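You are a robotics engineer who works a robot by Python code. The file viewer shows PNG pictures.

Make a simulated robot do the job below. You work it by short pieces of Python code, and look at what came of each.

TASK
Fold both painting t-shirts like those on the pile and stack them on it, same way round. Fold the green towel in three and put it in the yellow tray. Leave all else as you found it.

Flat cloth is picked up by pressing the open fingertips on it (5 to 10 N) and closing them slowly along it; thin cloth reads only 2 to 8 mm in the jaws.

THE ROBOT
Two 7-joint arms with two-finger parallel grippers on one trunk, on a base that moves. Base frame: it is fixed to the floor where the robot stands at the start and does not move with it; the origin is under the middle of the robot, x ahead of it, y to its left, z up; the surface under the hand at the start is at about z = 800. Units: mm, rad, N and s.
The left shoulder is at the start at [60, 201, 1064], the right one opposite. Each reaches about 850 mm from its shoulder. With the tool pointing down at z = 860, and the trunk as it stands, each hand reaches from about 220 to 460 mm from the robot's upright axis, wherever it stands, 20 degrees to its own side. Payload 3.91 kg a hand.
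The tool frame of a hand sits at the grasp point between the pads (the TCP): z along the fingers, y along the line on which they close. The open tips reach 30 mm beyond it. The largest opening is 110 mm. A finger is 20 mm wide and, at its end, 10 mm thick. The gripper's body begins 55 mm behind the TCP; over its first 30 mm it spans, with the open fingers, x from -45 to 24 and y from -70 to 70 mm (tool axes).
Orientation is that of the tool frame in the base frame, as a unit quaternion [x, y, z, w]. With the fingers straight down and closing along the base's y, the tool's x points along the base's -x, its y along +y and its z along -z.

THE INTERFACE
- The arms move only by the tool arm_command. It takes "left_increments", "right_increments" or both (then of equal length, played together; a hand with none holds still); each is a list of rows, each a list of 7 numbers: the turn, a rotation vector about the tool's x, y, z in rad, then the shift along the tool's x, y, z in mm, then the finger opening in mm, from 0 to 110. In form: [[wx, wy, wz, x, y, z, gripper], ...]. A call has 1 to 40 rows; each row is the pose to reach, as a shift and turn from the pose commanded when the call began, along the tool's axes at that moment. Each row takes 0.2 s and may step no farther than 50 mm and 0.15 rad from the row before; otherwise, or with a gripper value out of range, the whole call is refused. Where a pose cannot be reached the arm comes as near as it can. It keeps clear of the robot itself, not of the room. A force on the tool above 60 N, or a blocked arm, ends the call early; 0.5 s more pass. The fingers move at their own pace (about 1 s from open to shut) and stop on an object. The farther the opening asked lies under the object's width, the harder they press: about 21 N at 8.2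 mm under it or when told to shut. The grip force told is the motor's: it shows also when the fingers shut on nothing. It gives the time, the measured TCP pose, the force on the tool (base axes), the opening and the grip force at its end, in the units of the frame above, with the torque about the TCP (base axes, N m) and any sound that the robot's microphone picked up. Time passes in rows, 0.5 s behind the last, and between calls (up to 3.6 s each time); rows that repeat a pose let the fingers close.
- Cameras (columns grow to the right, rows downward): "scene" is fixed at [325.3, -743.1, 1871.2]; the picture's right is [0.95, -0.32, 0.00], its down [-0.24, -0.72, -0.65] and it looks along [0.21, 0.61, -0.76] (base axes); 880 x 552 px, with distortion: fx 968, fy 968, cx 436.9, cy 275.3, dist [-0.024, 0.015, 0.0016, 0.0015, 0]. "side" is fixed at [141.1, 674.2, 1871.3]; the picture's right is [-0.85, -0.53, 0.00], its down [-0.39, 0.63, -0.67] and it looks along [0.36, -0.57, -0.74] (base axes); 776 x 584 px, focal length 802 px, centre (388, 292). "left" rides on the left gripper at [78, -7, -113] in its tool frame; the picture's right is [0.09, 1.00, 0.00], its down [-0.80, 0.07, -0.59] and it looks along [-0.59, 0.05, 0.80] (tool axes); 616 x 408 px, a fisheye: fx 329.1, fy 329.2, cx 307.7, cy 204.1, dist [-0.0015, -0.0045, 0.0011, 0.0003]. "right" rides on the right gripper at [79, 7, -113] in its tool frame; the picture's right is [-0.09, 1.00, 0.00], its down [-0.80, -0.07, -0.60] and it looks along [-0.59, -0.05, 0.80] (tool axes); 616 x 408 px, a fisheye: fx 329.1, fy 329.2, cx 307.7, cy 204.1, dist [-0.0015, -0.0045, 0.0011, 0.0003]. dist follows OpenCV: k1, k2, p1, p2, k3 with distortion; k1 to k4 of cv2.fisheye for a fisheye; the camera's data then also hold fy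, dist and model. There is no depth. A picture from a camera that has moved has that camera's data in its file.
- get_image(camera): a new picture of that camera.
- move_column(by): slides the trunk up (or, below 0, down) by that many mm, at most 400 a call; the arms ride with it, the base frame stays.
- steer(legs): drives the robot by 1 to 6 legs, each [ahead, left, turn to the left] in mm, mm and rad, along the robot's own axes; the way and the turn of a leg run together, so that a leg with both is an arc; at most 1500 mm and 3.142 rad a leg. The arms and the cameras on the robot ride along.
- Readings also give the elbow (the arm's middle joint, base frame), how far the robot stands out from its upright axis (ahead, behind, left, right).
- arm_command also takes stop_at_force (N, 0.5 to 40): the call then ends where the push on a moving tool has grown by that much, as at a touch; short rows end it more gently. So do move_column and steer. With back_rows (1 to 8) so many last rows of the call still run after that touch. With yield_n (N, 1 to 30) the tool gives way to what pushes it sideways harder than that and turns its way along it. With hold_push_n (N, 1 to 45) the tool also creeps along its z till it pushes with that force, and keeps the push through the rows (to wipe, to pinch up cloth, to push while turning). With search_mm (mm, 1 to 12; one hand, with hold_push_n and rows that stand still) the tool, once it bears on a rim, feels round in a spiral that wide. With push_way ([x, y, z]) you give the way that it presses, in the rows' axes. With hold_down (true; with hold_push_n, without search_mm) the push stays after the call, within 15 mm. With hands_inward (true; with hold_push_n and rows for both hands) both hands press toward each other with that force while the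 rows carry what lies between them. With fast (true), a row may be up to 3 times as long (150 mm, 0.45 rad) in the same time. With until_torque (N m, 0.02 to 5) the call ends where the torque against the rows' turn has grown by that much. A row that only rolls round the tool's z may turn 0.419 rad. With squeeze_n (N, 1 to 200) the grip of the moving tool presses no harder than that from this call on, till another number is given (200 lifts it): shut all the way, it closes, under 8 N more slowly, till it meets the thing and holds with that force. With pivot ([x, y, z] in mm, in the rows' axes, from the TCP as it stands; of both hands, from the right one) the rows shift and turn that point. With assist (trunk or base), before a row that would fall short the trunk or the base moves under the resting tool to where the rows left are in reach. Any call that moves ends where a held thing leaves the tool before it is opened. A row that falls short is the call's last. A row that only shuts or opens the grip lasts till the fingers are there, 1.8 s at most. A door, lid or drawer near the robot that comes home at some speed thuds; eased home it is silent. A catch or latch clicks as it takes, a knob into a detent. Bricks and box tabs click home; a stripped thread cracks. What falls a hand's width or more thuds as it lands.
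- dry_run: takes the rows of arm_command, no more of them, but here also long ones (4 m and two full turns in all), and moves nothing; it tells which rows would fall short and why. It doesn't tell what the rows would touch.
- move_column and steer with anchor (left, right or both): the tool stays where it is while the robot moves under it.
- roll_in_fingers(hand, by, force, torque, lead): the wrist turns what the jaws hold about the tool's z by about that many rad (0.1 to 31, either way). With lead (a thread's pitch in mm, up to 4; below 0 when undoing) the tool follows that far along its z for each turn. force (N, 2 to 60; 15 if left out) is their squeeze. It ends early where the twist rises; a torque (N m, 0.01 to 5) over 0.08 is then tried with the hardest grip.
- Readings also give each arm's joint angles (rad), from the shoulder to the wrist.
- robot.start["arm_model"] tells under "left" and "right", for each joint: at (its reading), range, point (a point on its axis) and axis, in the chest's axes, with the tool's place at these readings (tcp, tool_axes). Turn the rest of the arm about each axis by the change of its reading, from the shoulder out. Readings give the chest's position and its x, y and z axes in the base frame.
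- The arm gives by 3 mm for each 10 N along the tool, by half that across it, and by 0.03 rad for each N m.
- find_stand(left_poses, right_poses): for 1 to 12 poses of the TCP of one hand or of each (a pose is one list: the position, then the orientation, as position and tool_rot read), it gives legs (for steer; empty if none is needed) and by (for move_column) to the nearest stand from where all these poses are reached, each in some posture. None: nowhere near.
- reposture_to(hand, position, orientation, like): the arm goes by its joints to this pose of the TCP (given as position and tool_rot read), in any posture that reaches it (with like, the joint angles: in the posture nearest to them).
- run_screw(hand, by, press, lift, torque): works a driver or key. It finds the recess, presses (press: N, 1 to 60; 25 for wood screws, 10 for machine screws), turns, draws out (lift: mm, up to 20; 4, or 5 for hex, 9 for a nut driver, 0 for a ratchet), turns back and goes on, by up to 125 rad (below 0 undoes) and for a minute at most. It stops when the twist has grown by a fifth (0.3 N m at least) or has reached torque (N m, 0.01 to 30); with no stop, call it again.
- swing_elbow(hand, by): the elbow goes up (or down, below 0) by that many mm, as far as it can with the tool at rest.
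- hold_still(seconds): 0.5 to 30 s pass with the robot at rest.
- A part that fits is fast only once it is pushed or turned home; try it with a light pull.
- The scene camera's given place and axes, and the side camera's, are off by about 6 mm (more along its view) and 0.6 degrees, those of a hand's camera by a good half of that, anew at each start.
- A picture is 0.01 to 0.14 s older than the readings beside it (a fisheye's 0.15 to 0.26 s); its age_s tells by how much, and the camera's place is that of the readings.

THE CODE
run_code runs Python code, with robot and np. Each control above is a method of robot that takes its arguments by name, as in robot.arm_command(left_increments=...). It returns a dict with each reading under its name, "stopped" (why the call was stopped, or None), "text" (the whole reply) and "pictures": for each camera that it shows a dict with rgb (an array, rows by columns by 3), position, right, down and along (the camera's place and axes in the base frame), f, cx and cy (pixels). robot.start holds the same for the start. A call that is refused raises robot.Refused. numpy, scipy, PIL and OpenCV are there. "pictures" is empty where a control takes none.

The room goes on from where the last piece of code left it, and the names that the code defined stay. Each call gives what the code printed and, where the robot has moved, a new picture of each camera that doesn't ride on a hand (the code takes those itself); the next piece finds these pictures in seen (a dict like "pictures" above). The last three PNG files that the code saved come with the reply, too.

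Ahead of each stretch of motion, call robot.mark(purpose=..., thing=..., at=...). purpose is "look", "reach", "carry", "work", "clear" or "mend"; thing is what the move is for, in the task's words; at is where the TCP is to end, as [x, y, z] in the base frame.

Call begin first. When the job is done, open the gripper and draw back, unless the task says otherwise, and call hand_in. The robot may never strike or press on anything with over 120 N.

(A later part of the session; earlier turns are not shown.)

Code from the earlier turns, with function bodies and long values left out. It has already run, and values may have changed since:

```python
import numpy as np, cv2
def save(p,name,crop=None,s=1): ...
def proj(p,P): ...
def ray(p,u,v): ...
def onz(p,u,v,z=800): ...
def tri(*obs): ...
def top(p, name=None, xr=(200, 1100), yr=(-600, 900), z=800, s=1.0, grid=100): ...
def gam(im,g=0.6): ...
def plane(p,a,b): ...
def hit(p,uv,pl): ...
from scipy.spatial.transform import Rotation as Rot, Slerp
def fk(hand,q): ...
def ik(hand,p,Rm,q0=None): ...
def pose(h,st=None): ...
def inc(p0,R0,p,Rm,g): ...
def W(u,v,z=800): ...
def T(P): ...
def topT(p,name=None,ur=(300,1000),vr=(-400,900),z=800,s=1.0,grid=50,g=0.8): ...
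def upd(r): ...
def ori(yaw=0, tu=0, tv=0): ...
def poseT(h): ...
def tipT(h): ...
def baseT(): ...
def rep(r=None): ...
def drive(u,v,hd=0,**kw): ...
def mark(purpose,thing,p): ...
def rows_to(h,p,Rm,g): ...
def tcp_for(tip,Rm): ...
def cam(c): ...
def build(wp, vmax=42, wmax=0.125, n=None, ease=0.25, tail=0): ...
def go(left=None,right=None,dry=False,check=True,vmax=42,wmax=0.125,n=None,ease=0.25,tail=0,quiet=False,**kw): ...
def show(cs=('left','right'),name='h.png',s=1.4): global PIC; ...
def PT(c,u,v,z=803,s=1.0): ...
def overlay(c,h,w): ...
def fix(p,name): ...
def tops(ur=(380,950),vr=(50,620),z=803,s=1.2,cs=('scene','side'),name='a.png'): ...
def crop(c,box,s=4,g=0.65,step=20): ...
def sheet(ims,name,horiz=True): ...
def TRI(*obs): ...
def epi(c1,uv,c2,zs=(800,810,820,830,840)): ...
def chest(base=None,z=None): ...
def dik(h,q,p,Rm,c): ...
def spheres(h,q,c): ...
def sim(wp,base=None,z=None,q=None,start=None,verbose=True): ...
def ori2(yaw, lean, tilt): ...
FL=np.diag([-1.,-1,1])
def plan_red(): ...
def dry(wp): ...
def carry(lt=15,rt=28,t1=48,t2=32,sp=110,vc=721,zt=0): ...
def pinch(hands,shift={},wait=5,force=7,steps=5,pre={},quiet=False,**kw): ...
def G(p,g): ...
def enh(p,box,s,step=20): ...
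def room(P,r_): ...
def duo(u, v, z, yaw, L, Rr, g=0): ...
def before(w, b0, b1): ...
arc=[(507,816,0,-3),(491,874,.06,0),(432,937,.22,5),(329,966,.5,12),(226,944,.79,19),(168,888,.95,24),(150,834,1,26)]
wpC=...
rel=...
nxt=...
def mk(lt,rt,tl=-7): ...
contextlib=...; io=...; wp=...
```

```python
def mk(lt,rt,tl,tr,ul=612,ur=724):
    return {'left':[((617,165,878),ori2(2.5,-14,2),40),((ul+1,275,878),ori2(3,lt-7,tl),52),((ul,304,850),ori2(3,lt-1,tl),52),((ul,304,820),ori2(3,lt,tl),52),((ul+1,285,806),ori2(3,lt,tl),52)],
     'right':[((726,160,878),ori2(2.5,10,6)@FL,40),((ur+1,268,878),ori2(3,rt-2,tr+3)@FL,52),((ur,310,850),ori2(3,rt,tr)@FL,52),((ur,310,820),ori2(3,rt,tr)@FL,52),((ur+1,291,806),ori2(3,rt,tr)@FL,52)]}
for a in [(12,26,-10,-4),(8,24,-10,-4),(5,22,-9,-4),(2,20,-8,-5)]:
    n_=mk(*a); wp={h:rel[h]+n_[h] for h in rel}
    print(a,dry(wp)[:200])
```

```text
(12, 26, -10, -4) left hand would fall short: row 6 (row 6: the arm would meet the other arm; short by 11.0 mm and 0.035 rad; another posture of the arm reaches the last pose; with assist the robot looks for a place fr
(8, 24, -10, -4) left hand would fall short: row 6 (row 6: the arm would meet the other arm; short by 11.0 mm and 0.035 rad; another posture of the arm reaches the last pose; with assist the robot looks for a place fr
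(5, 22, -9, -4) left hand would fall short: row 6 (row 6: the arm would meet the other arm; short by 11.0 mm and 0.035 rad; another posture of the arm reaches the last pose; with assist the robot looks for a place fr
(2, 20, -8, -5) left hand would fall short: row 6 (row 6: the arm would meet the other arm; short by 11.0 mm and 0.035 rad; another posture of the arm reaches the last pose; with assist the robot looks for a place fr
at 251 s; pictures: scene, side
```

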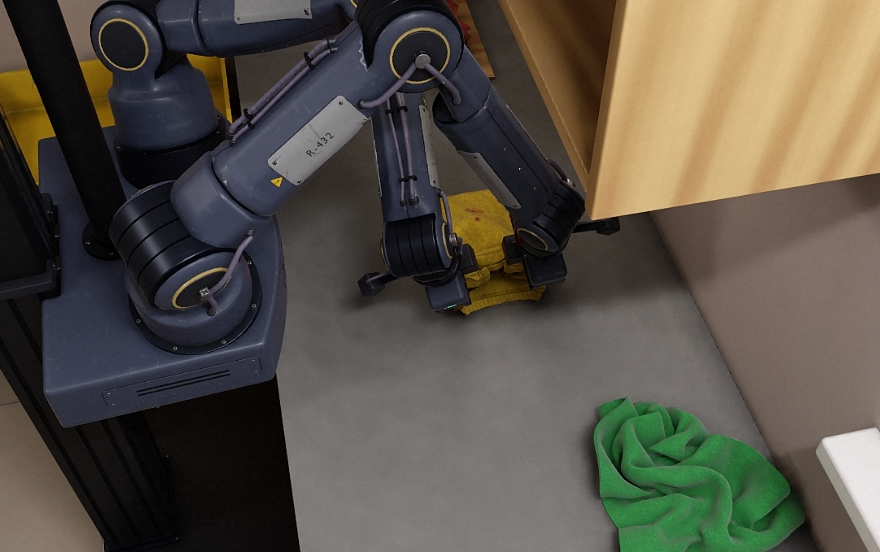

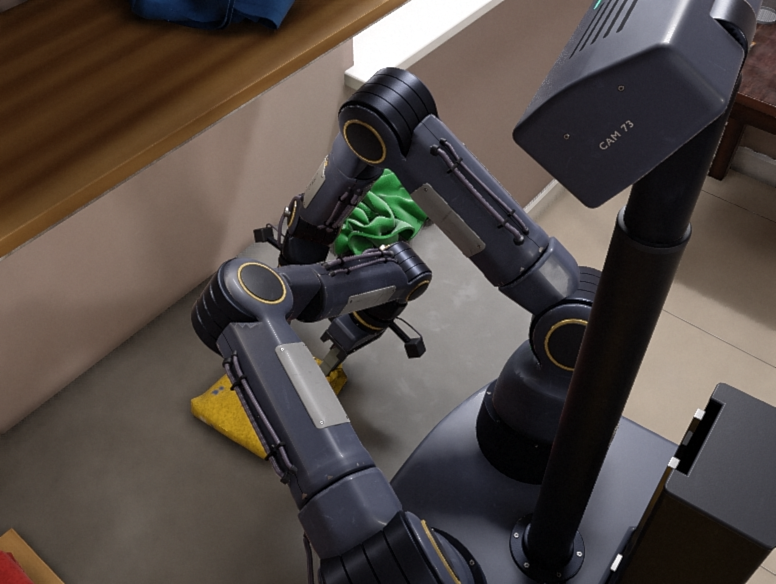

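```python
for a in [(15,29,-7,-7),(12,26,-9,-5),(8,24,-9,-5),(5,22,-8,-5)]:
    n_=mk(*a); wp={h:rel[h]+n_[h] for h in rel}
    print(a); go(**wp,dry=True,vmax=25)
```

```text
(15, 29, -7, -7)
rows 18 DRY: left hand would fall short: row 11, 17, 18 (row 11: the arm would meet the other arm; short by 14.0 mm and 0.052 rad; another posture of the arm reaches the last pose; with assist the robot looks for a place from which the rows are in reach)
right hand would fall short: row 12, 13, 14, 15, 16, 17 (row 12: the arm would meet the other arm; short by 15.0 mm and 0.035 rad; the last pose is in reach with the trunk moved by -150.0 mm; with assist the robot looks for a place from which the rows are in reach)
(12, 26, -9, -5)
rows 18 DRY: left hand would fall short: row 12 (row 12: the arm would meet the other arm; short by 11.0 mm and 0.035 rad; another posture of the arm reaches the last pose; with assist the robot looks for a place from which the rows are in reach)
(8, 24, -9, -5)
rows 18 DRY: left hand would fall short: row 13 (row 13: the arm would meet the other arm; short by 13.0 mm and 0.035 rad; another posture of the arm reaches the last pose; with assist the robot looks for a place from which the rows are in reach)
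(5, 22, -8, -5)
rows 18 DRY: left hand would fall short: row 13 (row 13: the arm would meet the other arm; short by 13.0 mm and 0.035 rad; another posture of the arm reaches the last pose; with assist the robot looks for a place from which the rows are in reach)
at 251 s; pictures: scene, side
```

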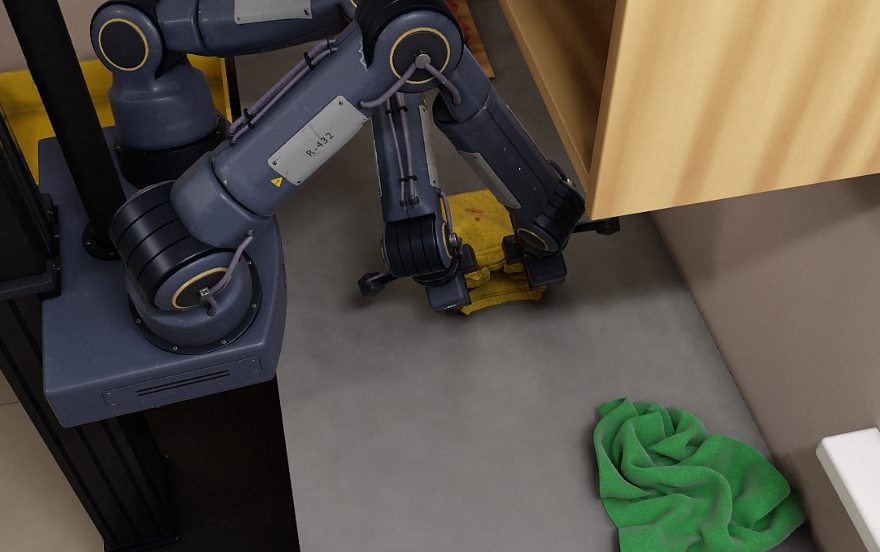

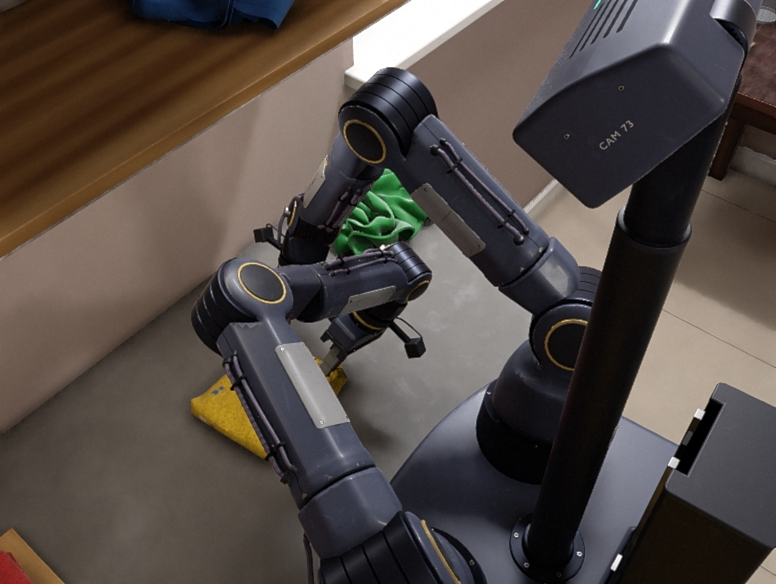

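```python
def mk(lt,rt,tl,tr,d1,d2,ul=612,ur=724):
    return {'left':[((616,165,878),ori2(2.5,-15,2),40),((ul-1,275,878),ori2(3,lt-d1,tl),52),((ul-1,304,850),ori2(3,lt-d2,tl),52),((ul,304,822),ori2(3,lt,tl),52)],
     'right':[((726,160,878),ori2(2.5,12,6)@FL,40),((ur+1,268,878),ori2(3,rt-1,tr+3)@FL,52),((ur+1,310,850),ori2(3,rt,tr)@FL,52),((ur,310,822),ori2(3,rt,tr)@FL,52)]}
def dtxt(wp,**k):
    return robot.dry_run(**build(wp,k.get('vmax',42),k.get('wmax',0.125),k.get('n'),0.25,0))['text']
for a in [(12,26,-9,-5,12,4),(12,26,-9,-5,16,7),(8,24,-9,-5,12,5),(10,27,-9,-5,14,6),(4,22,-8,-5,10,4)]:
    n_=mk(*a); wp={h:rel[h]+n_[h] for h in rel}
    print(a,dtxt(wp,vmax=25)[:130])
```

```text
(12, 26, -9, -5, 12, 4) left hand would fall short: row 14 (row 14: the arm would meet the other arm; short by 9.0 mm and 0.035 rad; another posture of th
(12, 26, -9, -5, 16, 7) left hand would fall short: row 15 (row 15: the arm would meet the other arm; short by 8.0 mm and 0.035 rad; another posture of th
(8, 24, -9, -5, 12, 5) left hand would fall short: row 15 (row 15: the arm would meet the other arm; short by 8.0 mm and 0.017 rad; another posture of th
(10, 27, -9, -5, 14, 6) every row is in reach
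(4, 22, -8, -5, 10, 4) left hand would fall short: row 15 (row 15: the arm would meet the other arm; short by 7.0 mm and 0.017 rad; another posture of th
at 251 s; pictures: scene, side
```

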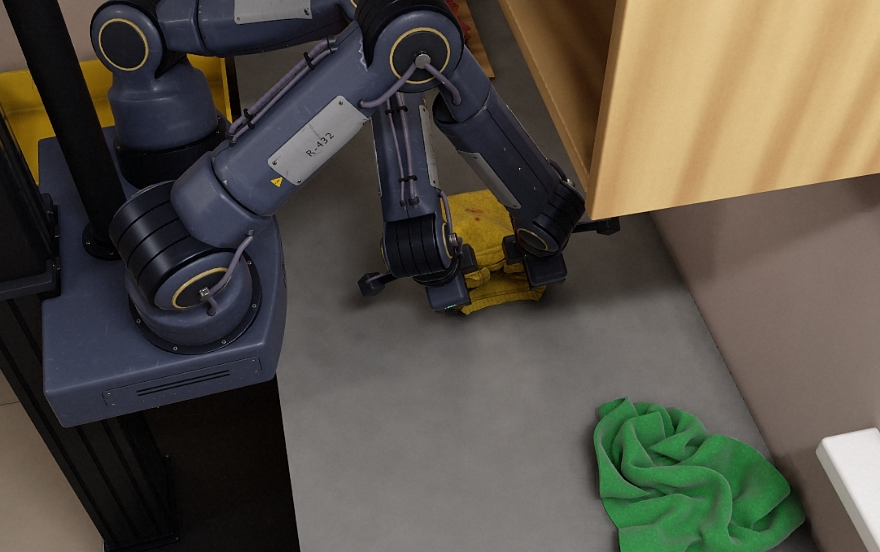

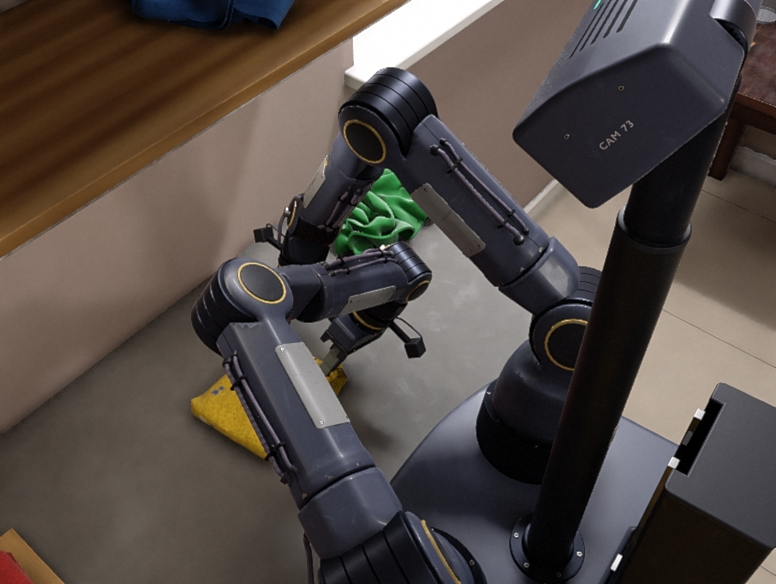

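```python
def near(wp):
    f=io.StringIO()
    with contextlib.redirect_stdout(f): q=sim(wp)
    c=chest(None,None); S={h:spheres(h,q[h],c) for h in q}
    D=np.linalg.norm(S['left'][0][:,None]-S['right'][0][None],axis=2)-S['left'][1][:,None]-S['right'][1][None]
    i,j=np.unravel_index(D.argmin(),D.shape)
    return round(D.min()),i,j,np.round(S['left'][0][i]),np.round(S['right'][0][j])
for a in [(10,27,-9,-5,14,6),(0,18,-7,-5,8,3),(-8,12,-7,-5,5,2),(-15,5,-7,-4,2,1),(-20,-2,-7,-4,0,0)]:
    n_=mk(*a); wp={h:rel[h]+n_[h] for h in rel}
    print(a,near(wp),dtxt(wp,vmax=25)[:130])
```

```text
(10, 27, -9, -5, 14, 6) (-23, np.int64(11), np.int64(8), array([ 651.,  342., 1051.]), array([ 697.,  283., 1079.])) every row is in reach
(0, 18, -7, -5, 8, 3) (-18, np.int64(11), np.int64(8), array([ 610.,  333., 1055.]), array([ 665.,  296., 1109.])) every row is in reach
(-8, 12, -7, -5, 5, 2) (-3, np.int64(11), np.int64(8), array([ 578.,  331., 1053.]), array([ 644.,  302., 1123.])) every row is in reach
(-15, 5, -7, -4, 2, 1) (12, np.int64(11), np.int64(8), array([ 550.,  329., 1047.]), array([ 619.,  305., 1135.])) every row is in reach
(-20, -2, -7, -4, 0, 0) (18, np.int64(11), np.int64(8), array([ 530.,  327., 1041.]), array([ 594.,  310., 1142.])) every row is in reach
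at 251 s; pictures: scene, side
```

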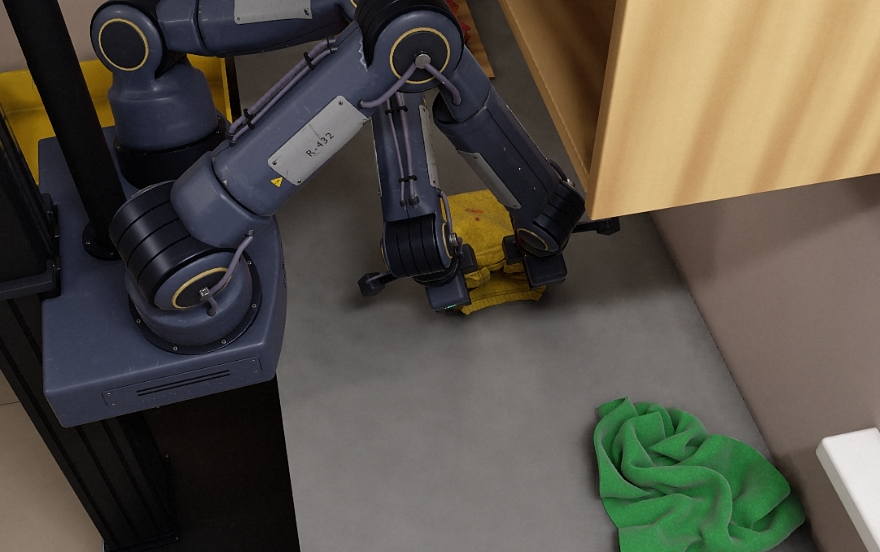

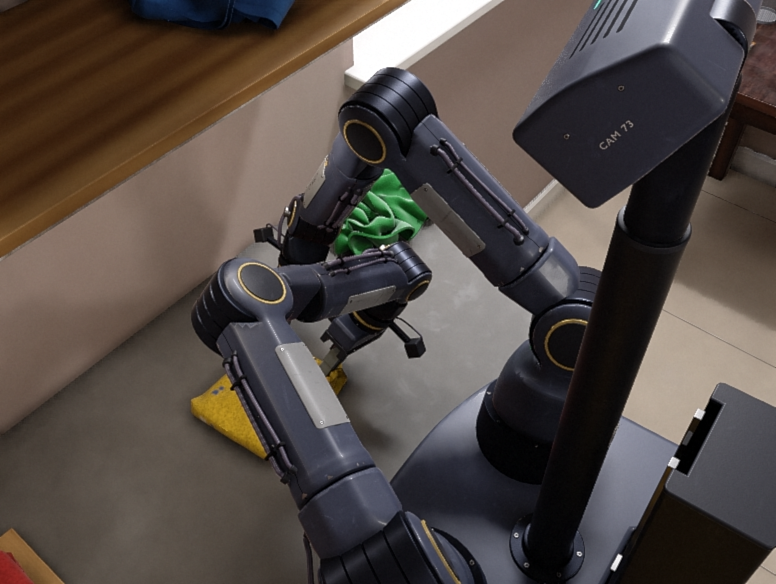

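```python
n_=mk(-2,16,-7,-5,7,2)
mark('clear','yellow painting t-shirt',(673,121,845))
r=go(**rel,vmax=12,n=7,quiet=True)
if r is not None:
    mark('reach','yellow painting t-shirt',(668,307,850))
    r=go(**{h:w[:3] for h,w in n_.items()},vmax=32)
show()
tops(ur=(480,850),vr=(30,450),z=815,s=1.8)
sheet([topT(PIC['left'],None,(520,800),(60,400),815,2.2),topT(PIC['right'],None,(520,800),(60,400),815,2.2)],'b.png')
```

```text
> left joints allow a turn about the tool's z of: [4.363, -1.571]
  > right joints allow a turn about the tool's z of: [0.349, -3.316]
left tcp [608.9 307.1 879.5] tip [611.2 303.5 849.8] z [ 0.08 -0.12 -0.99] F [-0.   0.3 -0.2] w 51.8 0.1 q [ 0.37  1.13  0.9   1.99 -1.48  1.03  1.44] elb [ 530.  611. 1207.]
right tcp [733.5 312.1 878.1] tip [725.3 309.  849.4] z [-0.27 -0.1  -0.96] F [-0.1 -0.3  0.4] w 52.1 0.0 q [-0.76  1.54 -0.92  0.86 -2.48 -1.44  0.21] elb [ 509.  266. 1202.]
t 255.5 base [202.4 238.8   2.9] chest z 1110.9 out [670.0, 290.0, 430.0, 300.0]
at 256 s; pictures: scene, side, h.png, a.png, b.png
```

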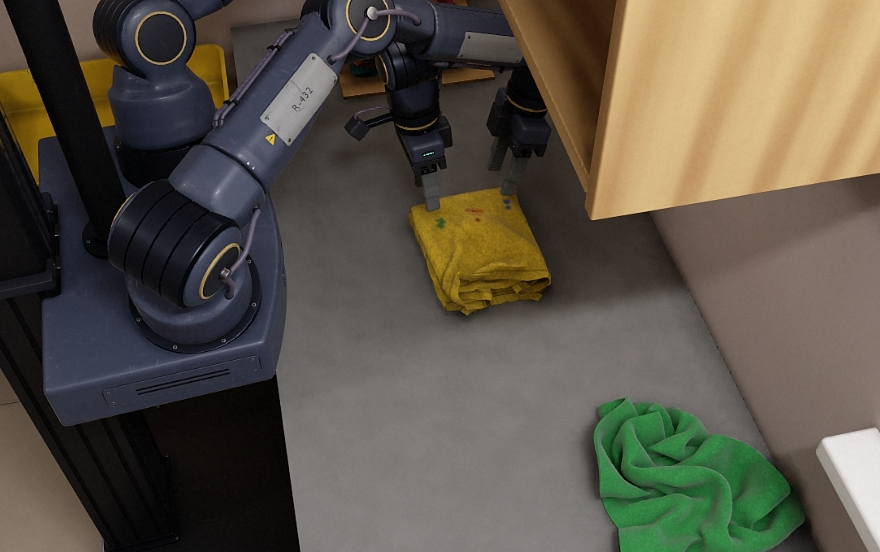

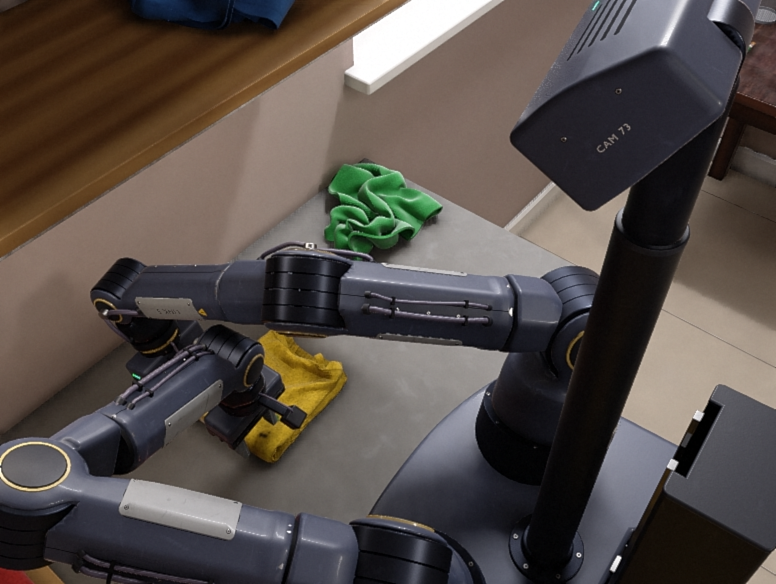

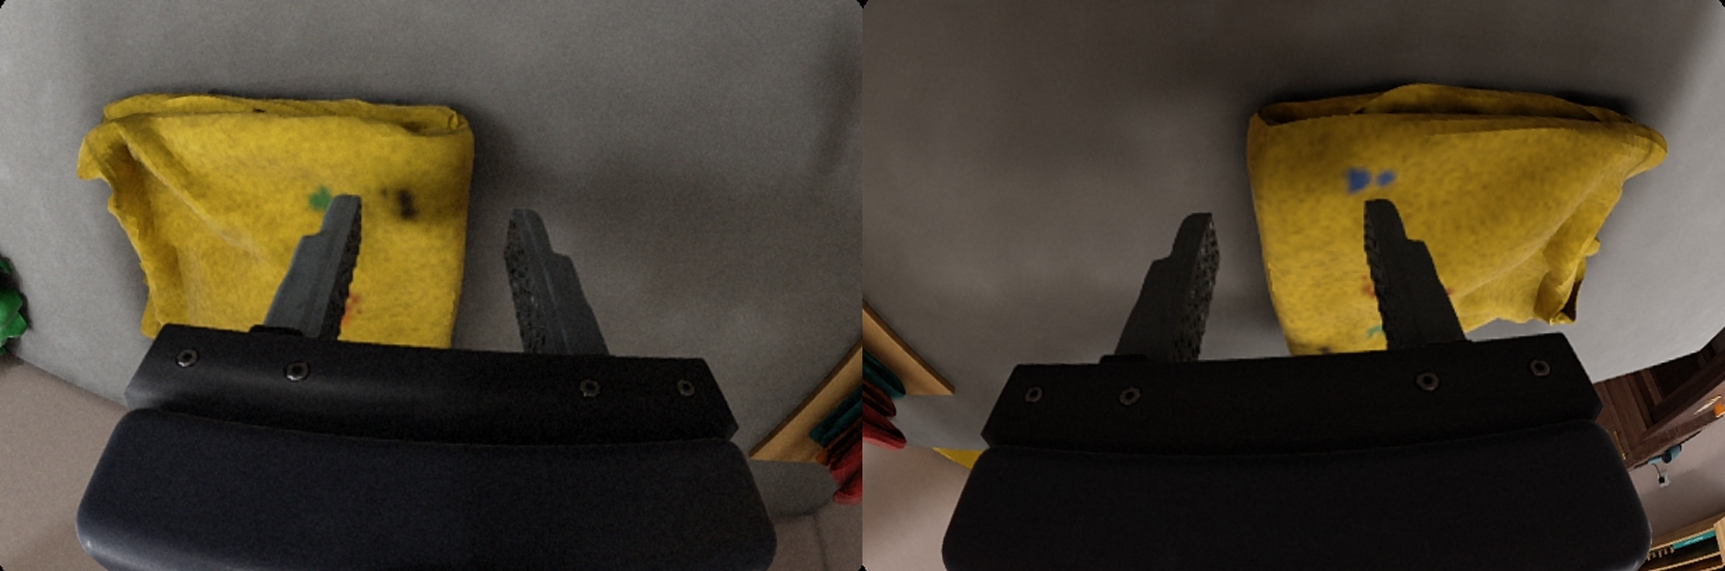

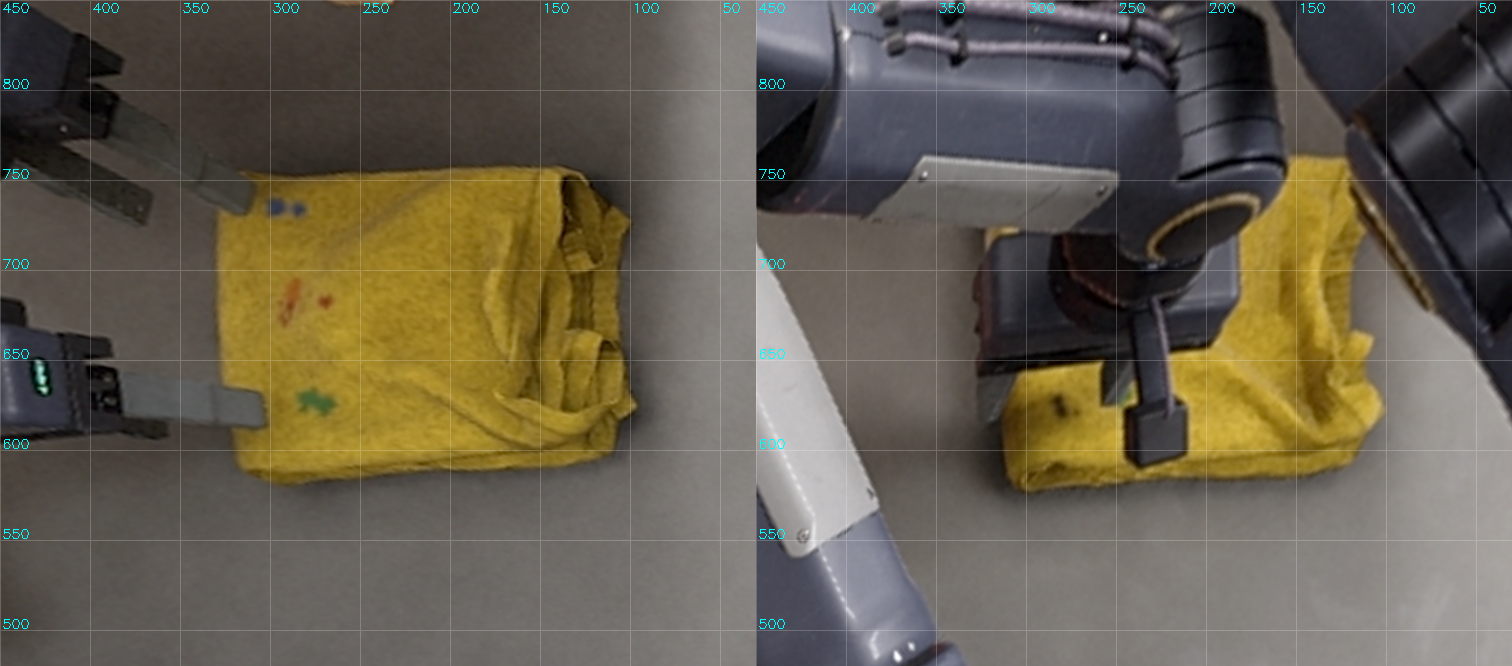

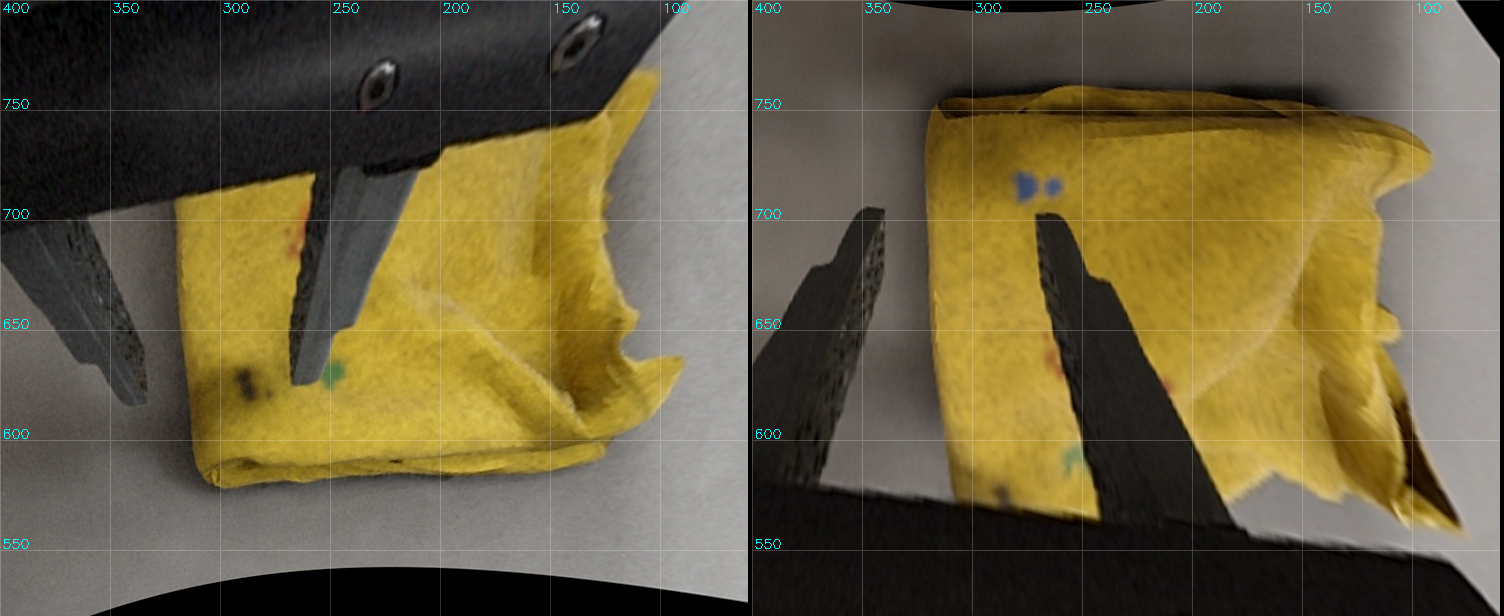

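```python
mark('reach','yellow painting t-shirt',(668,285,806))
r=go(left=[((612,301,824),ori2(3,-2,-7),52)],right=[((725,306,824),ori2(3,16,-5)@FL,52)],quiet=True,vmax=20)
if r is not None:
    r=pinch(['left','right'],shift={'left':(1,-19,0),'right':(1,-19,0)},wait=7)
show()
```

```text
> left joints allow a turn about the tool's z of: [4.363, -1.571]
  > right joints allow a turn about the tool's z of: [0.698, -3.316]
left tcp [611.1 284.6 839.6] tip [612.2 281.  809.8] z [ 0.04 -0.12 -0.99] F [-1.3  2.   5.7] w 9.0 20.4 q [ 0.31  1.26  0.83  1.9  -1.53  1.01  1.46] elb [ 552.  586. 1175.]
right tcp [728.9 290.5 837.5] tip [720.8 287.7 808.8] z [-0.27 -0.09 -0.96] F [-0.3  3.5  6.9] w 8.1 21.0 q [-0.73  1.57 -0.91  0.94 -2.45 -1.34  0.14] elb [ 514.  264. 1189.]
t 260.2 base [202.4 238.8   2.9] chest z 1111.5 out [660.0, 290.0, 400.0, 300.0]
at 260 s; pictures: scene, side, h.png
```

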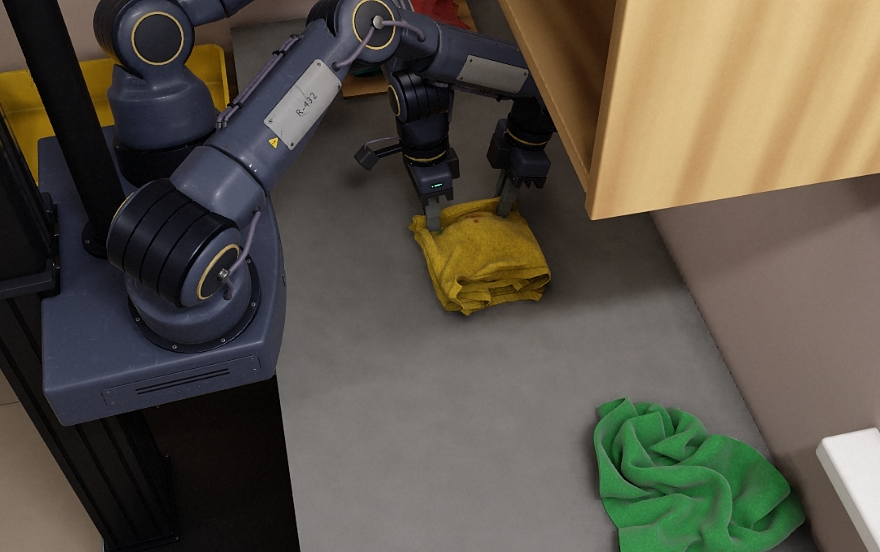

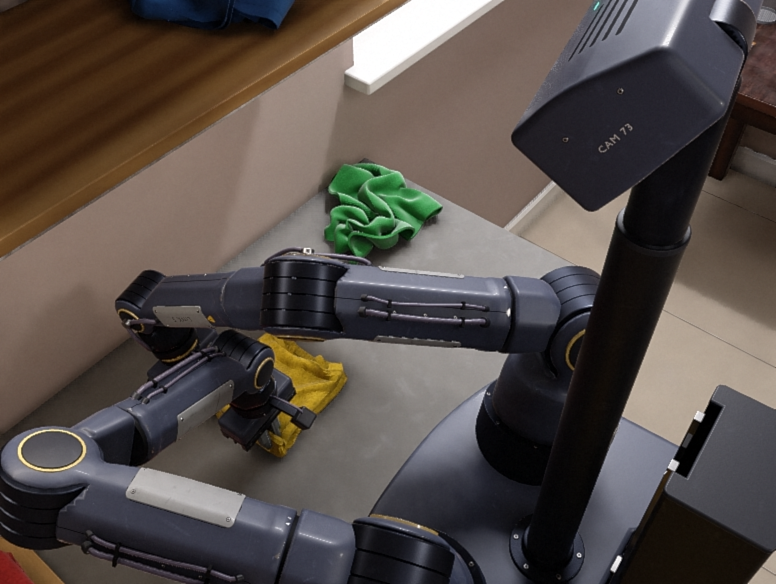

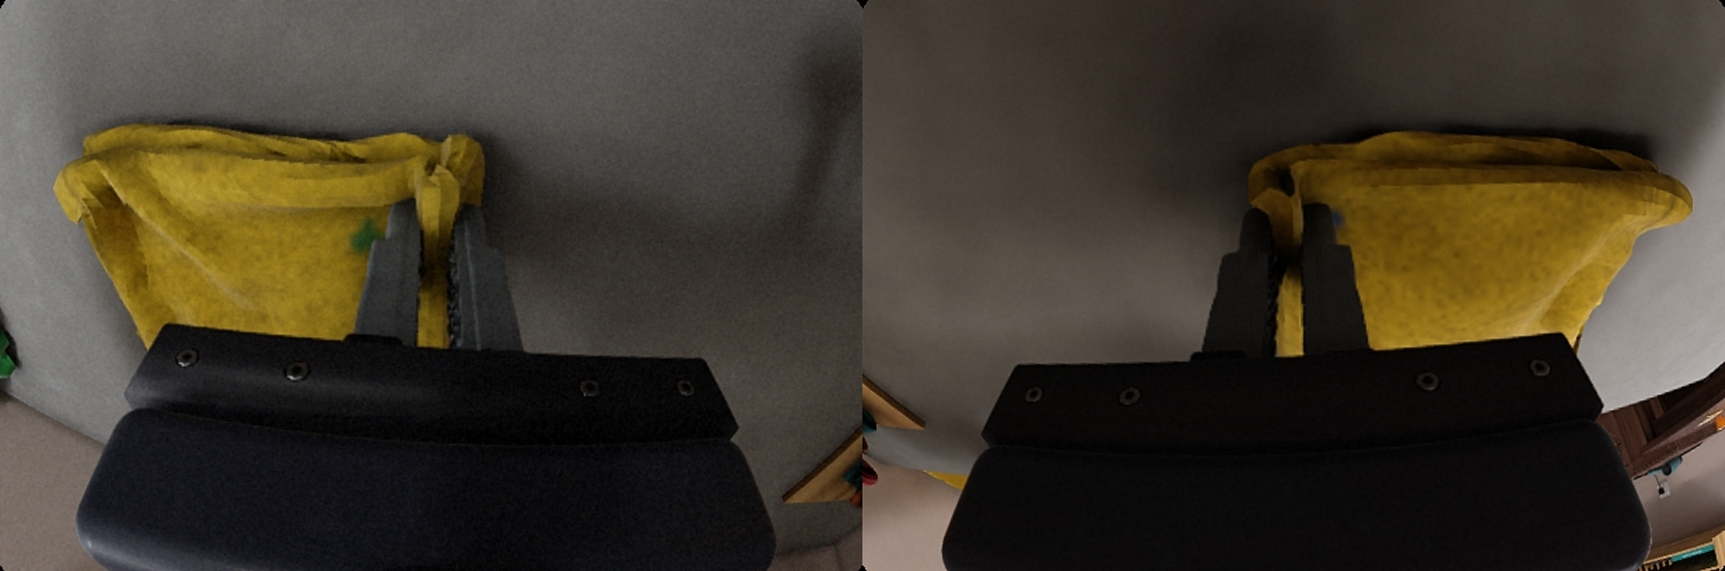

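```python
def prl(u,v,z,yaw,tilt,lt,rt,sp=109):
    return carry(lt,rt,sp=sp)(u,v,z,yaw,tilt)
ps=[prl(666.5,282,835,3.5,-4,-2,16),prl(665,262,930,3,6,-2,16),prl(662,262,1020,0,16,0,17),prl(660,380,1066,-25,28,7,22),prl(700,560,1100,-62,44,13,27),prl(768,721,1100,-90,52,15,29)]
lay=[prl(772,724,1062,-90,52,15,29),prl(752,724,1032,-90,50,15,29),prl(690,724,978,-90,45,15,29),prl(625,724,924,-90,38,15,29),prl(578,724,893,-90,33,15,29)]
wpK={'left':[p[0] for p in ps],'right':[p[1] for p in ps]}
wpAll={'left':[p[0] for p in ps+lay],'right':[p[1] for p in ps+lay]}
_=sim(wpAll); print(dtxt(wpK,vmax=34)); print(dry(wpAll))
```

```text
0 arm-arm -24 | l err 0 cup/wallL/wallB/tab [116 194 279  83] q [ 0.3  1.2  0.9  1.9 -1.5  1.1  1.5] | r err 0 cup/wallL/wallB/tab [123 481  86  82] q [-0.7  1.5 -0.9  0.9 -2.5 -1.4  0.1]
1 arm-arm -34 | l err 0 cup/wallL/wallB/tab [ 64 209 279 119] q [ 0.1  1.1  1.   1.8 -1.2  1.4  1.4] | r err 0 cup/wallL/wallB/tab [ 71 488  86 117] q [-0.7  1.3 -0.9  1.1 -2.4 -1.4 -0. ]
2 arm-arm -53 | l err 0 cup/wallL/wallB/tab [ 40 255 278 209] q [-0.1  1.   1.   1.6 -1.1  1.7  1.3] | r err 0 cup/wallL/wallB/tab [ 33 526  87 207] q [-0.7  1.1 -0.9  1.1 -2.4 -1.6 -0. ]
3 arm-arm -53 | l err 0 cup/wallL/wallB/tab [ 40 203 278 237] q [ 0.2  0.8  1.1  1.8 -1.2  1.8  0.8] | r err 0 cup/wallL/wallB/tab [ 21 488  90 237] q [-0.8  1.  -0.9  1.2 -2.1 -1.4  0.3]
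4 arm-arm 0 | l err 0 cup/wallL/wallB/tab [ 51 121 260 237] q [ 1.   0.4  1.3  2.  -1.6  1.2 -0.1] | r err 0 cup/wallL/wallB/tab [ 21 364 126 237] q [-1.2  1.  -0.9  1.4 -1.8 -0.7  0.7]
5 arm-arm 19 | l err 0 cup/wallL/wallB/tab [ 69  17 200 237] q [ 1.4  0.7  1.3  1.6 -1.6  0.6 -1.1] | r err 0 cup/wallL/wallB/tab [ 62 198 197 237] q [-1.2  1.6 -1.4  0.6 -2.1 -0.6  2.1]
6 arm-arm 13 | l err 0 cup/wallL/wallB/tab [ 87  14 196 237] q [ 1.3  0.7  1.3  1.6 -1.7  0.6 -1. ] | r err 0 cup/wallL/wallB/tab [ 98 195 193 237] q [-1.2  1.7 -1.4  0.6 -2.1 -0.6  2.1]
7 arm-arm -6 | l err 0 cup/wallL/wallB/tab [122  14 198 231] q [ 1.4  0.8  1.2  1.7 -1.8  0.5 -0.9] | r err 0 cup/wallL/wallB/tab [135 195 195 228] q [-1.3  1.7 -1.3  0.7 -2.  -0.5  2. ]
8 arm-arm -40 | l err 0 cup/wallL/wallB/tab [151  14 219 186] q [ 1.5  0.7  1.2  1.9 -1.9  0.5 -0.8] | r err 0 cup/wallL/wallB/tab [162 195 216 183] q [-1.4  1.7 -1.2  0.9 -1.9 -0.5  2. ]
9 arm-arm -53 | l err 0 cup/wallL/wallB/tab [201  14 273 144] q [ 1.6  0.8  1.2  2.  -2.   0.5 -0.8] | r err 0 cup/wallL/wallB/tab [211 195 270 141] q [-1.5  1.7 -1.1  1.1 -1.9 -0.5  2. ]
10 arm-arm -58 | l err 0 cup/wallL/wallB/tab [249  14 323 122] q [ 1.7  0.7  1.1  2.  -2.   0.5 -0.9] | r err 0 cup/wallL/wallB/tab [259 195 320 118] q [-1.6  1.7 -1.   1.1 -1.8 -0.5  2. ]
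left hand would fall short: row 6, 7, 8, 9, 10, 11, 12, 13 (row 6: the arm would meet the other arm; short by 15.0 mm and 0.035 rad; another posture of the arm reaches the last pose; with assist the robot looks for a place from which the rows are in reach)
left hand would fall short: row 3, 4 (row 3: the arm would meet the other arm; short by 58.0 mm and 0.122 rad; another posture of the arm reaches the last pose; with assist the robot looks for a place from which the rows are in reach)
right hand would fall short: row 11 (row 11: the arm would meet the other arm; short by 27.0 mm and 0.035 rad; the last pose is in reach with the trunk moved by -350.0 mm; with assist the robot looks for a place from which the rows are in reach)
at 260 s; pictures: scene, side
```

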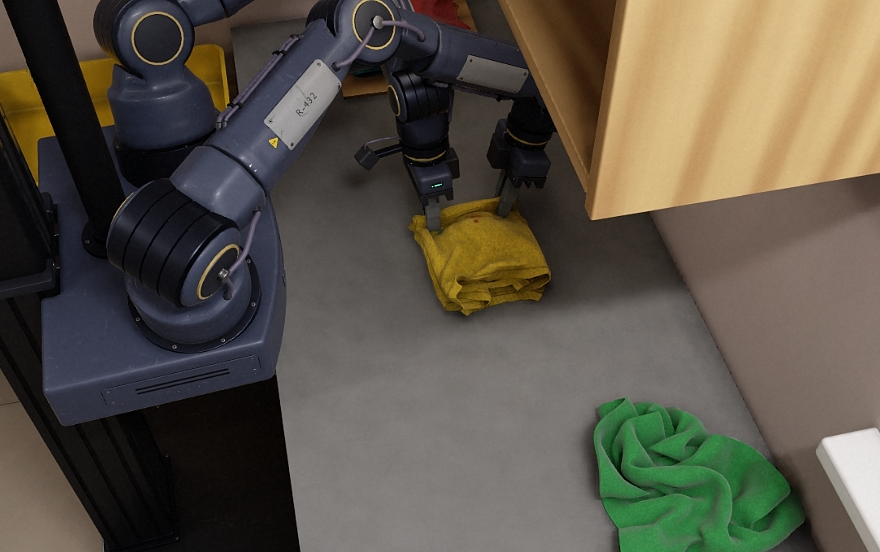

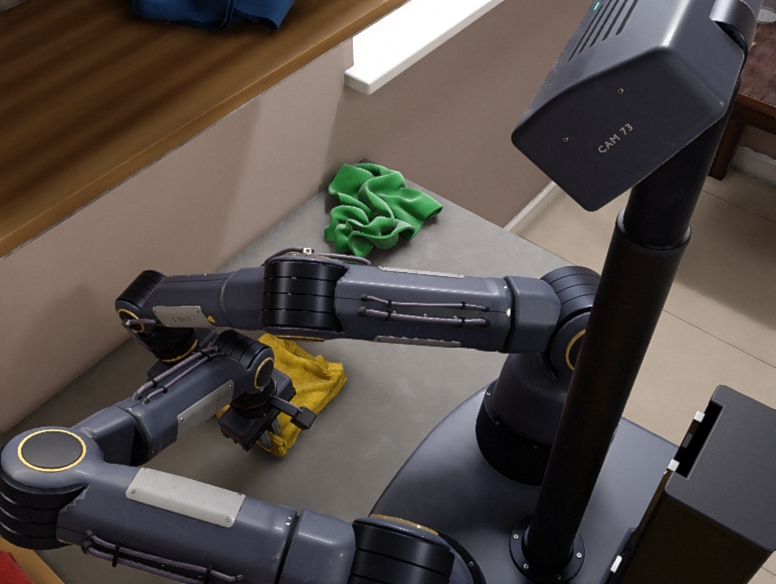

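```python
def prl(u,v,z,yaw,tl,tr,lt,rt,sp=109):
    d=Rot.from_euler('z',yaw,degrees=True).apply([sp/2,0,0]); c=np.array([u,v,z],float)
    return (c-d,ori2(yaw,lt,tl),0),(c+d,ori2(yaw,rt,tr)@FL,0)
ps=[prl(666.5,282,835,3.5,-7,-3,-2,16),prl(663,268,925,1,-8,8,-4,15),prl(658,285,1012,-8,-3,20,-4,15),prl(660,390,1060,-32,18,32,4,20),prl(702,565,1100,-64,42,46,12,26),prl(768,721,1100,-90,52,52,15,29)]
def LAY(dz=0,t=(52,50,45,40,36),vc=724):
    return [prl(772,vc,1062+dz,-90,t[0],t[0],15,29),prl(752,vc,1032+dz,-90,t[1],t[1],15,29),prl(690,vc,978+dz,-90,t[2],t[2],15,29),prl(625,vc,924+dz,-90,t[3],t[3],15,29),prl(578,vc,893+dz,-90,t[4],t[4],15,29)]
lay=LAY(t=(52,50,45,38,33))
wpK={'left':[p[0] for p in ps],'right':[p[1] for p in ps]}
wpAll={'left':[p[0] for p in ps+lay],'right':[p[1] for p in ps+lay]}
_=sim(wpK); print(dtxt(wpK,vmax=34)); print(dtxt(wpAll,n=40))
```

```text
0 arm-arm -18 | l err 0 cup/wallL/wallB/tab [121 191 279  83] q [ 0.3  1.2  0.9  1.9 -1.5  1.   1.5] | r err 0 cup/wallL/wallB/tab [121 481  86  82] q [-0.7  1.5 -0.9  1.  -2.5 -1.4  0.1]
1 arm-arm -16 | l err 0 cup/wallL/wallB/tab [ 84 187 280 114] q [ 0.3  1.1  1.1  1.9 -1.3  1.1  1.4] | r err 0 cup/wallL/wallB/tab [ 69 489  87 117] q [-0.8  1.3 -0.9  1.2 -2.4 -1.4 -0. ]
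2 arm-arm 3 | l err 0 cup/wallL/wallB/tab [ 73 177 288 204] q [ 0.3  0.9  1.2  1.9 -1.1  1.4  1.1] | r err 0 cup/wallL/wallB/tab [ 34 526  92 200] q [-0.8  1.  -0.9  1.3 -2.3 -1.4  0. ]
3 arm-arm 27 | l err 0 cup/wallL/wallB/tab [ 40 154 282 237] q [ 0.4  0.7  1.2  1.9 -1.2  1.7  0.6] | r err 0 cup/wallL/wallB/tab [ 27 492 107 237] q [-0.9  0.9 -0.9  1.4 -2.1 -1.2  0.3]
4 arm-arm 22 | l err 0 cup/wallL/wallB/tab [ 40  94 256 237] q [ 1.1  0.5  1.4  2.  -1.6  1.3 -0.2] | r err 0 cup/wallL/wallB/tab [ 31 359 149 237] q [-1.2  1.1 -0.9  1.4 -1.7 -0.6  0.7]
5 arm-arm 20 | l err 0 cup/wallL/wallB/tab [ 63  17 200 237] q [ 1.4  0.8  1.5  1.6 -1.7  0.7 -1.1] | r err 0 cup/wallL/wallB/tab [ 68 198 197 237] q [-1.2  1.6 -1.4  0.6 -2.1 -0.6  2.1]
every row is in reach
right hand would fall short: row 35 (row 35: the arm would meet the other arm; short by 7.0 mm and 0.017 rad; the last pose is in reach with the trunk moved by -350.0 mm; with assist the robot looks for a place from which the rows are in reach)
at 260 s; pictures: scene, side
```

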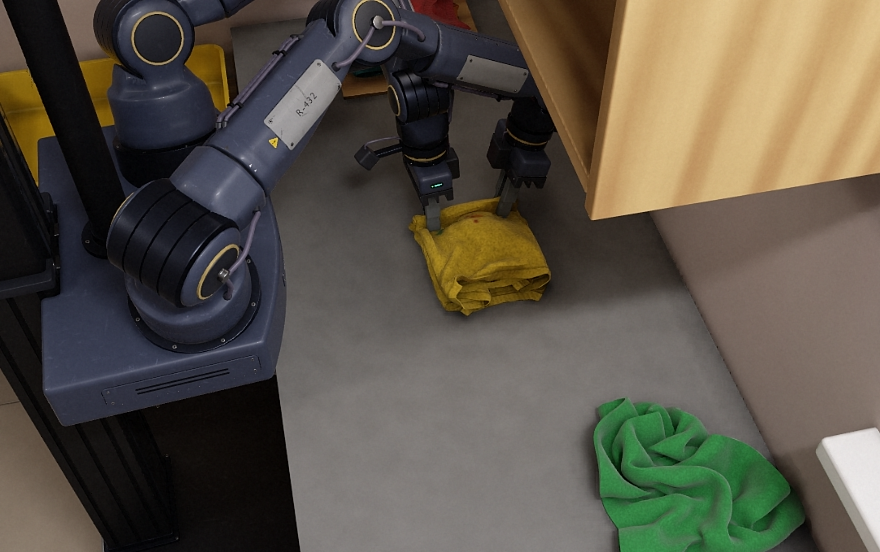

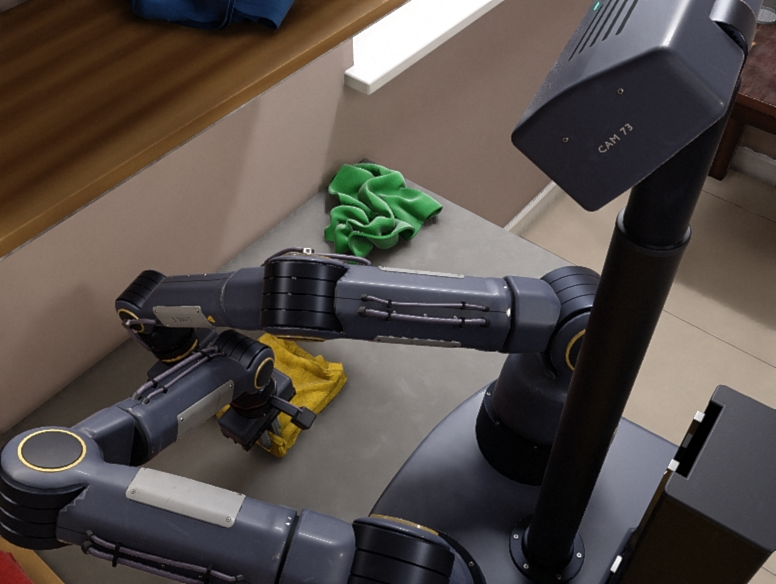

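```python
def LAY(dz=0,tl=(52,50,45,38,33),tr=(52,48,40,31,25),vc=724,ue=578):
    P=[(772,1062),(752,1032),(690,978),(625,924),(ue,893)]
    return [prl(u,vc,z+dz,-90,a,b,15,29) for (u,z),a,b in zip(P,tl,tr)]
lay=LAY()
wpAll={'left':[p[0] for p in ps+lay],'right':[p[1] for p in ps+lay]}
t=dtxt(wpAll,n=40); print(t); _=sim(wpAll)
if 'every row' in t:
    mark('carry','yellow painting t-shirt',(768,721,1100))
    r=go(**{h:w[:3] for h,w in wpK.items()},vmax=32,squeeze_n=30)
    show()
```

```text
every row is in reach
0 arm-arm -18 | l err 0 cup/wallL/wallB/tab [121 191 279  83] q [ 0.3  1.2  0.9  1.9 -1.5  1.   1.5] | r err 0 cup/wallL/wallB/tab [121 481  86  82] q [-0.7  1.5 -0.9  1.  -2.5 -1.4  0.1]
1 arm-arm -16 | l err 0 cup/wallL/wallB/tab [ 84 187 280 114] q [ 0.3  1.1  1.1  1.9 -1.3  1.1  1.4] | r err 0 cup/wallL/wallB/tab [ 69 489  87 117] q [-0.8  1.3 -0.9  1.2 -2.4 -1.4 -0. ]
2 arm-arm 3 | l err 0 cup/wallL/wallB/tab [ 73 177 288 204] q [ 0.3  0.9  1.2  1.9 -1.1  1.4  1.1] | r err 0 cup/wallL/wallB/tab [ 34 526  92 200] q [-0.8  1.  -0.9  1.3 -2.3 -1.4  0. ]
3 arm-arm 27 | l err 0 cup/wallL/wallB/tab [ 40 154 282 237] q [ 0.4  0.7  1.2  1.9 -1.2  1.7  0.6] | r err 0 cup/wallL/wallB/tab [ 27 492 107 237] q [-0.9  0.9 -0.9  1.4 -2.1 -1.2  0.3]
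4 arm-arm 22 | l err 0 cup/wallL/wallB/tab [ 40  94 256 237] q [ 1.1  0.5  1.4  2.  -1.6  1.3 -0.2] | r err 0 cup/wallL/wallB/tab [ 31 359 149 237] q [-1.2  1.1 -0.9  1.4 -1.7 -0.6  0.7]
5 arm-arm 20 | l err 0 cup/wallL/wallB/tab [ 63  17 200 237] q [ 1.4  0.8  1.5  1.6 -1.7  0.7 -1.1] | r err 0 cup/wallL/wallB/tab [ 68 198 197 237] q [-1.2  1.6 -1.4  0.6 -2.1 -0.6  2.1]
6 arm-arm 13 | l err 0 cup/wallL/wallB/tab [ 87  14 196 237] q [ 1.4  0.9  1.4  1.6 -1.8  0.7 -1. ] | r err 0 cup/wallL/wallB/tab [ 98 195 193 237] q [-1.2  1.7 -1.4  0.6 -2.1 -0.6  2.1]
7 arm-arm 1 | l err 0 cup/wallL/wallB/tab [122  14 198 231] q [ 1.4  0.9  1.4  1.7 -1.9  0.7 -1. ] | r err 0 cup/wallL/wallB/tab [134 195 195 232] q [-1.3  1.7 -1.3  0.7 -2.  -0.6  2. ]
8 arm-arm -27 | l err 0 cup/wallL/wallB/tab [151  14 219 186] q [ 1.6  0.9  1.4  1.9 -1.9  0.6 -0.9] | r err 0 cup/wallL/wallB/tab [155 195 212 192] q [-1.4  1.7 -1.2  0.9 -1.9 -0.6  2. ]
9 arm-arm -40 | l err 0 cup/wallL/wallB/tab [201  14 273 144] q [ 1.7  0.9  1.3  2.  -2.   0.6 -0.9] | r err 0 cup/wallL/wallB/tab [196 195 260 152] q [-1.5  1.7 -1.1  1.  -1.9 -0.6  2. ]
10 arm-arm -43 | l err 0 cup/wallL/wallB/tab [249  14 323 122] q [ 1.8  0.9  1.3  2.  -2.   0.6 -1. ] | r err 0 cup/wallL/wallB/tab [239 195 307 130] q [-1.5  1.7 -1.   1.1 -1.8 -0.6  2. ]
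  > left joints allow a turn about the tool's z of: [4.189, -3.316]
  > right joints allow a turn about the tool's z of: [3.142, -3.316]
left tcp [ 601.8  294.  1039.8] tip [ 603.8  292.2 1009.9] z [ 0.07 -0.06 -1.  ] F [-0.1  0.5 -0.4] w 8.7 20.6 q [ 0.31  0.89  1.22  1.89 -1.09  1.36  1.15] elb [ 495.  602. 1285.]
right tcp [ 718.2  264.8 1037.3] tip [ 711.8  275.7 1010.1] z [-0.21  0.36 -0.91] F [-0.2 -0.3 -0.1] w 7.4 19.9 q [-0.79  1.03 -0.92  1.29 -2.32 -1.4   0.01] elb [ 472.  183. 1346.]
t 262.5 base [202.4 238.8   2.9] chest z 1111.3 out [640.0, 290.0, 420.0, 300.0]
at 264 s; pictures: scene, side, h.png
```

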